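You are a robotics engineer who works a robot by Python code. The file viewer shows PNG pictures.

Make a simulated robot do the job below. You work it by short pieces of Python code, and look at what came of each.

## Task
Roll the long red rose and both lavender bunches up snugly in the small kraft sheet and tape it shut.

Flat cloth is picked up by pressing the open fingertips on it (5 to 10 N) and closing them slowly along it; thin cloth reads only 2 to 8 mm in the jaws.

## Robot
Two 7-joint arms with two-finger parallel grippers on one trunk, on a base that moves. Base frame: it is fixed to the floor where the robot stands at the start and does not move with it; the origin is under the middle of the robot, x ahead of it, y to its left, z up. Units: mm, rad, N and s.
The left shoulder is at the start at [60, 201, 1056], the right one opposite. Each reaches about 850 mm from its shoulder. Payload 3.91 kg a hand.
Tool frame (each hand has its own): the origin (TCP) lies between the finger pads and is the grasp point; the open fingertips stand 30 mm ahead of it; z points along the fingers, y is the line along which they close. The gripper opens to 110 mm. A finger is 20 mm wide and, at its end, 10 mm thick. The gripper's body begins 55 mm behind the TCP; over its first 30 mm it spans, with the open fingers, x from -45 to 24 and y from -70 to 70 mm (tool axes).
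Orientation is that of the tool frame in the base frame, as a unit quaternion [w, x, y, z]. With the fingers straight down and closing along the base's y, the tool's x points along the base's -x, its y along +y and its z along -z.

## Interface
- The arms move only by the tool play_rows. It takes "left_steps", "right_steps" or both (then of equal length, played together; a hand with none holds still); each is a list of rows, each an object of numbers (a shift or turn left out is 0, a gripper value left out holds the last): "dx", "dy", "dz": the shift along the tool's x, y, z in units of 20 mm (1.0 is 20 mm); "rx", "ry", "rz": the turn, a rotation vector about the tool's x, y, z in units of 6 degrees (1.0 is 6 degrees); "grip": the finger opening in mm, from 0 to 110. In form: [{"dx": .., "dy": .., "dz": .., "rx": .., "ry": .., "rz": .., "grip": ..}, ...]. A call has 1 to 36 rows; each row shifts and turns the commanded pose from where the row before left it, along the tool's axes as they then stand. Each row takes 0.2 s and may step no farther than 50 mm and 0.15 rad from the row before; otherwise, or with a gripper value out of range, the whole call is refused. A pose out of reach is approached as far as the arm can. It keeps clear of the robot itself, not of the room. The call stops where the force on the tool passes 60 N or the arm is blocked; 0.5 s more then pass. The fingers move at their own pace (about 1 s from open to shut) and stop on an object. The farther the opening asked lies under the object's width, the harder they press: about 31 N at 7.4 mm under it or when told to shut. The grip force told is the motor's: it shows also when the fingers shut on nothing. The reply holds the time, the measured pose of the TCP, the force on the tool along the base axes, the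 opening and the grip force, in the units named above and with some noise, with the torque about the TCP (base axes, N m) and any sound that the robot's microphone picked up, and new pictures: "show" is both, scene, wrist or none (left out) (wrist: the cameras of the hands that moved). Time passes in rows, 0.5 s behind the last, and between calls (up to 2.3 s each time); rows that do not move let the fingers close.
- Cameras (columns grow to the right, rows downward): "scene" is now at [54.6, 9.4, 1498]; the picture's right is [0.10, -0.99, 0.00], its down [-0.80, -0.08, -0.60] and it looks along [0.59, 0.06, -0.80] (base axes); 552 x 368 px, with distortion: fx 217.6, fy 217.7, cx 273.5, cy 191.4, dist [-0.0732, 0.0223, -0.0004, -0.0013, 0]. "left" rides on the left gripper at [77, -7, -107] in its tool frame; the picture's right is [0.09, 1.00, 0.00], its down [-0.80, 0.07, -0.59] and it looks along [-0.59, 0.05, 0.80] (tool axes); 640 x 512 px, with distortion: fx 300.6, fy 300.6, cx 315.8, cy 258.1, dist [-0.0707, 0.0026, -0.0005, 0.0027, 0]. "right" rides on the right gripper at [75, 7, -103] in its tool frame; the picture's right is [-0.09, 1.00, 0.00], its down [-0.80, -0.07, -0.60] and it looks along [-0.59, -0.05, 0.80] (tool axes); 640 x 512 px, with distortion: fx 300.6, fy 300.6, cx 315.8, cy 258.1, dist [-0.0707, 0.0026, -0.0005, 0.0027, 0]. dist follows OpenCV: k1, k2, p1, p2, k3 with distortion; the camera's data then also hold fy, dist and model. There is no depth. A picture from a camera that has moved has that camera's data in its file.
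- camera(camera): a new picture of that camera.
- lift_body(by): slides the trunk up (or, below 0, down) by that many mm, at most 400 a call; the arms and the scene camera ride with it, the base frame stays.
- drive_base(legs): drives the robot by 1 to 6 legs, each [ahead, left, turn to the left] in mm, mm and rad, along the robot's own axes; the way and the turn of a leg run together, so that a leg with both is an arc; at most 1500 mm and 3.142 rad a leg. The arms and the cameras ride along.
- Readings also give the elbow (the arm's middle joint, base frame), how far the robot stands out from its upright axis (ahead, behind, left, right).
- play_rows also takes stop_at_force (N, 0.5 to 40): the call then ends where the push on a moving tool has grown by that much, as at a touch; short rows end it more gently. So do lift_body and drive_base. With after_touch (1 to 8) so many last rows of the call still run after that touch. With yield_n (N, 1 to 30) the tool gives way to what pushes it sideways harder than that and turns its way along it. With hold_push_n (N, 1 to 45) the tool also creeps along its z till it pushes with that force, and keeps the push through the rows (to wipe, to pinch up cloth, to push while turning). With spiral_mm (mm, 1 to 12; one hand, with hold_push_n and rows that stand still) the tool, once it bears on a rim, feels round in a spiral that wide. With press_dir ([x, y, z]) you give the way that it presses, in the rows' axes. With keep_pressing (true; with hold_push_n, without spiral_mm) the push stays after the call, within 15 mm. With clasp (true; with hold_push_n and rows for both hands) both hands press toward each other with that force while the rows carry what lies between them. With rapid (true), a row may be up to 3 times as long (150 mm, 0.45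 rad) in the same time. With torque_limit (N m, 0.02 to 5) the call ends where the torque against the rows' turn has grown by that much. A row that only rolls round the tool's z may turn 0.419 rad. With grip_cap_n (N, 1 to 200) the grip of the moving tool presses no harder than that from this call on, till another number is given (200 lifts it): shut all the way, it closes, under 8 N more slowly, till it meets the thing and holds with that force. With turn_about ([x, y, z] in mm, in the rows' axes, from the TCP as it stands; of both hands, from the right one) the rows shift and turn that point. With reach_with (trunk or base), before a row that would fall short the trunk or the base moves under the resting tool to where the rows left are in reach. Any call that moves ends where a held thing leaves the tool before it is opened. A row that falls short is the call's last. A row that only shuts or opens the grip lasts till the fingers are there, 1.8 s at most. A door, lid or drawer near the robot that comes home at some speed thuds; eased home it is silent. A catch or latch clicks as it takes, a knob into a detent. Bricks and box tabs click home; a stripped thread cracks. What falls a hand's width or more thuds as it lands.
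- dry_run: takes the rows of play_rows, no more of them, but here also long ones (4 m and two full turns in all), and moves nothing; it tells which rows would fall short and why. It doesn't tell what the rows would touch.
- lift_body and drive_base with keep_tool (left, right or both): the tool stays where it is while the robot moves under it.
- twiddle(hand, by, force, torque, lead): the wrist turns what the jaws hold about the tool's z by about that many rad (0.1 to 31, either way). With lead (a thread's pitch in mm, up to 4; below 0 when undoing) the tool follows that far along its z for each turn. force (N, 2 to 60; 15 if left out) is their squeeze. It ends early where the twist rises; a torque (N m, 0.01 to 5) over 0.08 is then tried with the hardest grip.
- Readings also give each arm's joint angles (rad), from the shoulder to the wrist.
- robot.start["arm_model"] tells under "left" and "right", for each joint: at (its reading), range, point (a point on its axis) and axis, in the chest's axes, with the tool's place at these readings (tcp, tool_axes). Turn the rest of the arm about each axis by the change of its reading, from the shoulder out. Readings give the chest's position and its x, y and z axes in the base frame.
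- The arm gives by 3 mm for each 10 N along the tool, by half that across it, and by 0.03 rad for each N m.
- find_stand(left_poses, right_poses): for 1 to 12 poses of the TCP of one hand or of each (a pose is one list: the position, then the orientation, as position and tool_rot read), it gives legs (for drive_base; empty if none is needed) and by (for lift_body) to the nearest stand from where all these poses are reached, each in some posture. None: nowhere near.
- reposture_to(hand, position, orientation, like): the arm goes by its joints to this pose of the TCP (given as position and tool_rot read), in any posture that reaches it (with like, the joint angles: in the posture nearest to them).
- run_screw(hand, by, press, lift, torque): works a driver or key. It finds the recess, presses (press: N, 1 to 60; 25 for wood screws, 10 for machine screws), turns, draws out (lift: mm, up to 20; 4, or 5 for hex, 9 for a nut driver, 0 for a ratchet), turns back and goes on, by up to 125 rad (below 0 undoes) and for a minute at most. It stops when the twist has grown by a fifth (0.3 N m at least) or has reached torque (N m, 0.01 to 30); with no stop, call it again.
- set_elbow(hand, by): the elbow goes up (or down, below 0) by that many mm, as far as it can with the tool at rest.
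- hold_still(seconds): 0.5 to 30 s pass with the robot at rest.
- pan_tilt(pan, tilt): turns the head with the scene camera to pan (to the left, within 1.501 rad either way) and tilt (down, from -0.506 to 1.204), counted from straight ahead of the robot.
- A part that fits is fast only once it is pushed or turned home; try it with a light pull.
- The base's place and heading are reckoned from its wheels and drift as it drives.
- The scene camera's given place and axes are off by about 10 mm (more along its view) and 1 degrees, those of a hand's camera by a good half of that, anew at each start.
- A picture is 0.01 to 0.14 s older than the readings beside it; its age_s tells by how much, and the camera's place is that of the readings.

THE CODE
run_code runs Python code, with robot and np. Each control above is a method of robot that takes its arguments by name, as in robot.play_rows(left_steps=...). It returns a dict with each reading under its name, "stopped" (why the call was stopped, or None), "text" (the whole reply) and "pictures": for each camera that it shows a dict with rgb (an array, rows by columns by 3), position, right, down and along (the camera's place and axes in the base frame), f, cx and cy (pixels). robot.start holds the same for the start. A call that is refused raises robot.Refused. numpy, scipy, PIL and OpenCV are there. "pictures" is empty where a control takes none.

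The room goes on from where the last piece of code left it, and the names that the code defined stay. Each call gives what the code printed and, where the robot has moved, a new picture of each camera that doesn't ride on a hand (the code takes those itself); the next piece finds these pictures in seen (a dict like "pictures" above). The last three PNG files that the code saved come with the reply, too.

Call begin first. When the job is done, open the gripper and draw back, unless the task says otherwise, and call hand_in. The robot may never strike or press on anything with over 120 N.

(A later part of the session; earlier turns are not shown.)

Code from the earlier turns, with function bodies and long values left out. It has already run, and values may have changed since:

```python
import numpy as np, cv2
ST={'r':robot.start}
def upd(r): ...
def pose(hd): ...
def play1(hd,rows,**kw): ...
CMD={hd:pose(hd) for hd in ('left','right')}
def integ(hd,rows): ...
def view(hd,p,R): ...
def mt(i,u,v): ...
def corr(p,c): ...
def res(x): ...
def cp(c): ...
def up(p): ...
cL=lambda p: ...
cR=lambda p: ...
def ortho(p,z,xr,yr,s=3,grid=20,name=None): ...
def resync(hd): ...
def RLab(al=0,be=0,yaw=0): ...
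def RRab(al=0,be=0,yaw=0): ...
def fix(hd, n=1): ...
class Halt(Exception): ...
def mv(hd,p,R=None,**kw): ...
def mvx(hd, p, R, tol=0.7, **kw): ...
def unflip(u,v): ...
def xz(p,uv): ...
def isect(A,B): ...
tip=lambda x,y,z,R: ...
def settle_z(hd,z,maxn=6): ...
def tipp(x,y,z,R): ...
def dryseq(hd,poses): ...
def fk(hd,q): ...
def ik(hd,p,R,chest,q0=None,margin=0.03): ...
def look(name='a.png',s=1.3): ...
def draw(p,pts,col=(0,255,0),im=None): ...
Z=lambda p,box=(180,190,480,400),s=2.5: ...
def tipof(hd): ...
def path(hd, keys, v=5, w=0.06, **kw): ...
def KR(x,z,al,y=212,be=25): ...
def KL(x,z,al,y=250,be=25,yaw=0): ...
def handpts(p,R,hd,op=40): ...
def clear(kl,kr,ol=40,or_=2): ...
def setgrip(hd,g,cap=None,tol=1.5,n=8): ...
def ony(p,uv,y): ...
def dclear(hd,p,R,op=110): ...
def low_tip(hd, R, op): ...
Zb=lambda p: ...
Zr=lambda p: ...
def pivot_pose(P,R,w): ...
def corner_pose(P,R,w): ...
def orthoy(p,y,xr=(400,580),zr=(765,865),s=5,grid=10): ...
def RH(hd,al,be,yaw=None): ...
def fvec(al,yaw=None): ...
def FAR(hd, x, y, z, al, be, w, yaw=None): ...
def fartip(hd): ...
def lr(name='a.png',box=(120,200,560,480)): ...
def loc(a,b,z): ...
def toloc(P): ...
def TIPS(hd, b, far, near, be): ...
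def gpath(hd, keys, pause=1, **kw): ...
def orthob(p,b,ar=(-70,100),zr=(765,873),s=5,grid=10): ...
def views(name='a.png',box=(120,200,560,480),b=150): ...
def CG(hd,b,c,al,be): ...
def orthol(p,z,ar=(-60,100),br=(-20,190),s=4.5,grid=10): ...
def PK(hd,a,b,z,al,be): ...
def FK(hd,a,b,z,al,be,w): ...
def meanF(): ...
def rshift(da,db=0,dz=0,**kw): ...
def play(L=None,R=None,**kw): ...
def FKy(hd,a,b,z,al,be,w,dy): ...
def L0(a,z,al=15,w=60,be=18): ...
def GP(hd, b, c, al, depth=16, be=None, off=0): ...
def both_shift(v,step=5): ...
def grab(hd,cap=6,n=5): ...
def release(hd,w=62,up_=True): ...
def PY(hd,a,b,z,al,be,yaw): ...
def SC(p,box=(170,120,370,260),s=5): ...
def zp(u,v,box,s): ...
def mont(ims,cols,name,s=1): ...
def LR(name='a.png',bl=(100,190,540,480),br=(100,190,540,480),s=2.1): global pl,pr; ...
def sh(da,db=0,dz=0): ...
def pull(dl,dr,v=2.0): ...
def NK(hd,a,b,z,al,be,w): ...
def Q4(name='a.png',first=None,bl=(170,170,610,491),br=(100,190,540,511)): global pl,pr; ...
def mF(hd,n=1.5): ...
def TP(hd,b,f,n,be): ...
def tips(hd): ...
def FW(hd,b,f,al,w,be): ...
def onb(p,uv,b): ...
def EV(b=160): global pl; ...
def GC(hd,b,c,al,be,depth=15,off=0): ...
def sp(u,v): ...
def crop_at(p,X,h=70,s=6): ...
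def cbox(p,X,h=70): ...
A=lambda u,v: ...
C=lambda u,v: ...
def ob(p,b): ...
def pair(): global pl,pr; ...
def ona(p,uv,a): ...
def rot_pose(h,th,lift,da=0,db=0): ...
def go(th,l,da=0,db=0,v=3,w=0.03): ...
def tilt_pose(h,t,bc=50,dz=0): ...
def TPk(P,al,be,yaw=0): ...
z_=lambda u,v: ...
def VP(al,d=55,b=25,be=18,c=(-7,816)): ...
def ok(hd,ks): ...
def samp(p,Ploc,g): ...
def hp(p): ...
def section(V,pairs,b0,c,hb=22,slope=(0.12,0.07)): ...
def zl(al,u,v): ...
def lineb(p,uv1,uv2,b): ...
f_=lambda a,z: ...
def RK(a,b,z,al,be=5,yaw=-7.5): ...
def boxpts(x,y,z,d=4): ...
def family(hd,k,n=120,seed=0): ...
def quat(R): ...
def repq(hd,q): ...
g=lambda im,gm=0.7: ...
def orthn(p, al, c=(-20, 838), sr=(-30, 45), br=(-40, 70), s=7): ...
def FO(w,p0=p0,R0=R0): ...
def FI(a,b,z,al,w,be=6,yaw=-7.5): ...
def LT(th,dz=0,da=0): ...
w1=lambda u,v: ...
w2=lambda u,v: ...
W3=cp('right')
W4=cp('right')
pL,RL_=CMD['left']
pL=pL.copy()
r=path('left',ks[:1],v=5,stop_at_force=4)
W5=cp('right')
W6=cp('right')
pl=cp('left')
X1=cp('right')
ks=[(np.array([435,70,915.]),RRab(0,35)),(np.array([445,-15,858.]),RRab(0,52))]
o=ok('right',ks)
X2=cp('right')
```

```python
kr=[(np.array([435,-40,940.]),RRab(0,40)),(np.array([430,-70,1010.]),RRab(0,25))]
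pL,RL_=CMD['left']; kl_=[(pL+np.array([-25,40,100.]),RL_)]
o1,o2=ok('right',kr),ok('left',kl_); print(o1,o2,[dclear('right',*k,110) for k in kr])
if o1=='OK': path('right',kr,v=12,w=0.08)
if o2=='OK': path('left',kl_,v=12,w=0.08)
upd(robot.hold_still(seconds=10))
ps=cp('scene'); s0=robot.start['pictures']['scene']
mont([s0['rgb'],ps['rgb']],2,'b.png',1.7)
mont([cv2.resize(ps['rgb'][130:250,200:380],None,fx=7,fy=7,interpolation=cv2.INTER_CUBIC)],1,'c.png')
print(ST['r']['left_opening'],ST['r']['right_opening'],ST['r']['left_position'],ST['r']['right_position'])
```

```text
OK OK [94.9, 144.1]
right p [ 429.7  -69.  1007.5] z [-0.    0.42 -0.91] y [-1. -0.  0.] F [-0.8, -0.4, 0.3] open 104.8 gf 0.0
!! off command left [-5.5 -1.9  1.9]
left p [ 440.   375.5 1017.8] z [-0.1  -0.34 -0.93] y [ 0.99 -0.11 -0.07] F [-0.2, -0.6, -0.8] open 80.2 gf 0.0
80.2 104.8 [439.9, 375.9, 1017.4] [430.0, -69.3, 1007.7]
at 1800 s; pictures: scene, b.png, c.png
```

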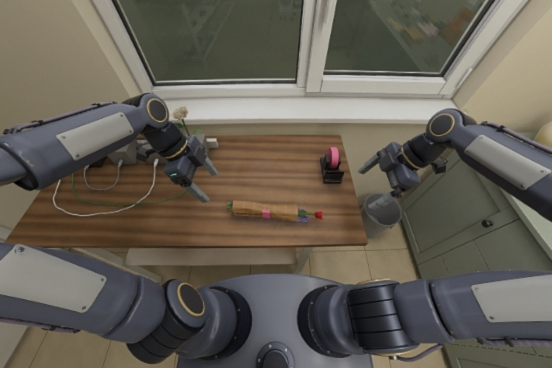

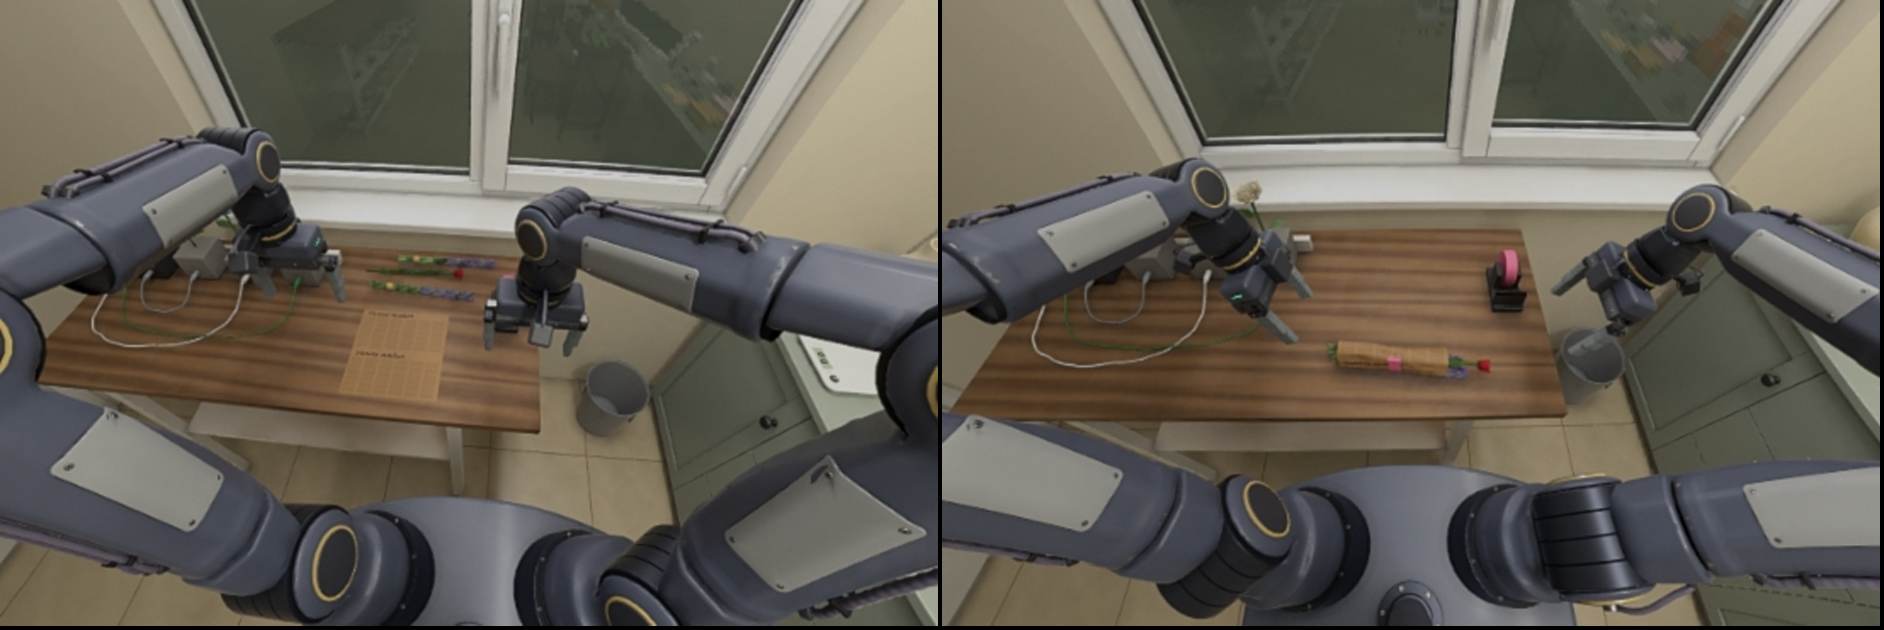

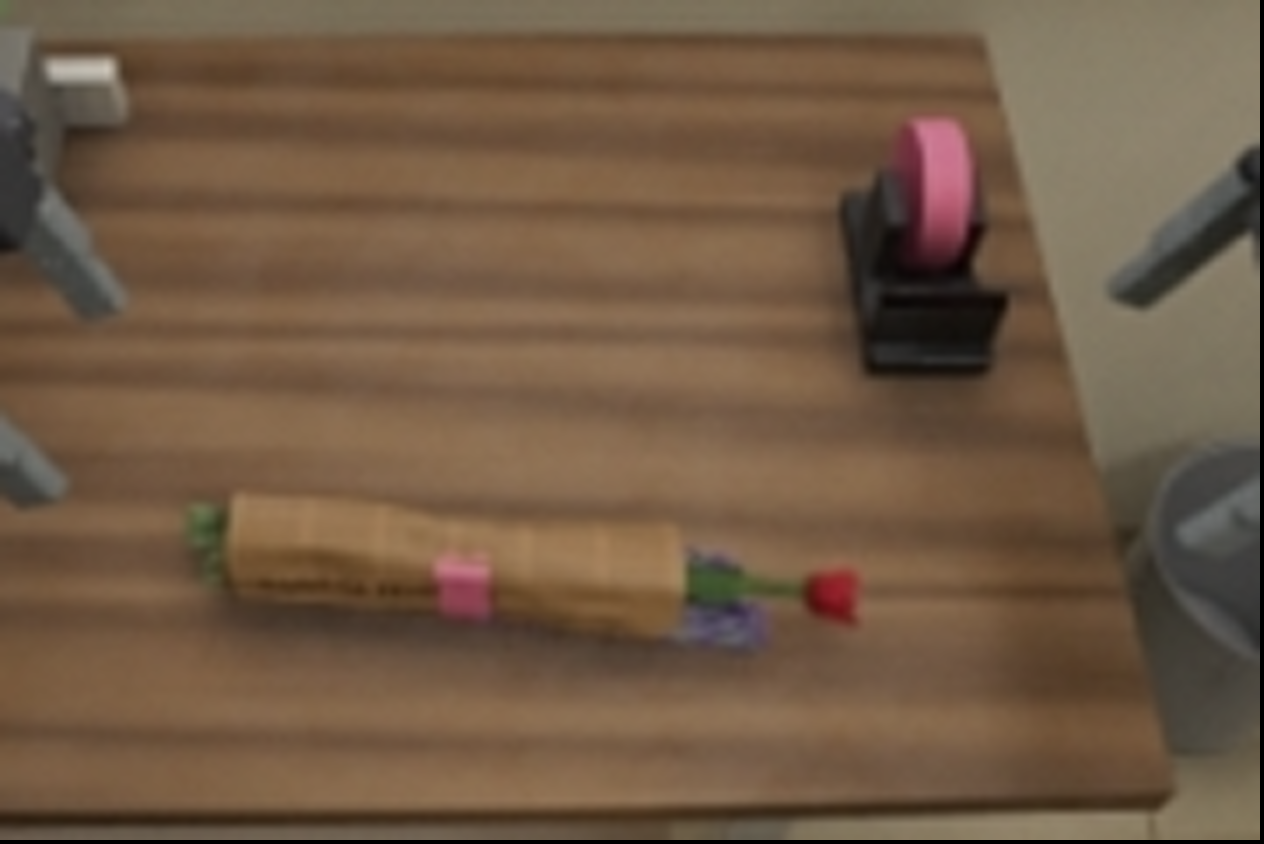

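Request:
hand_in()

```text
Handed in.
```

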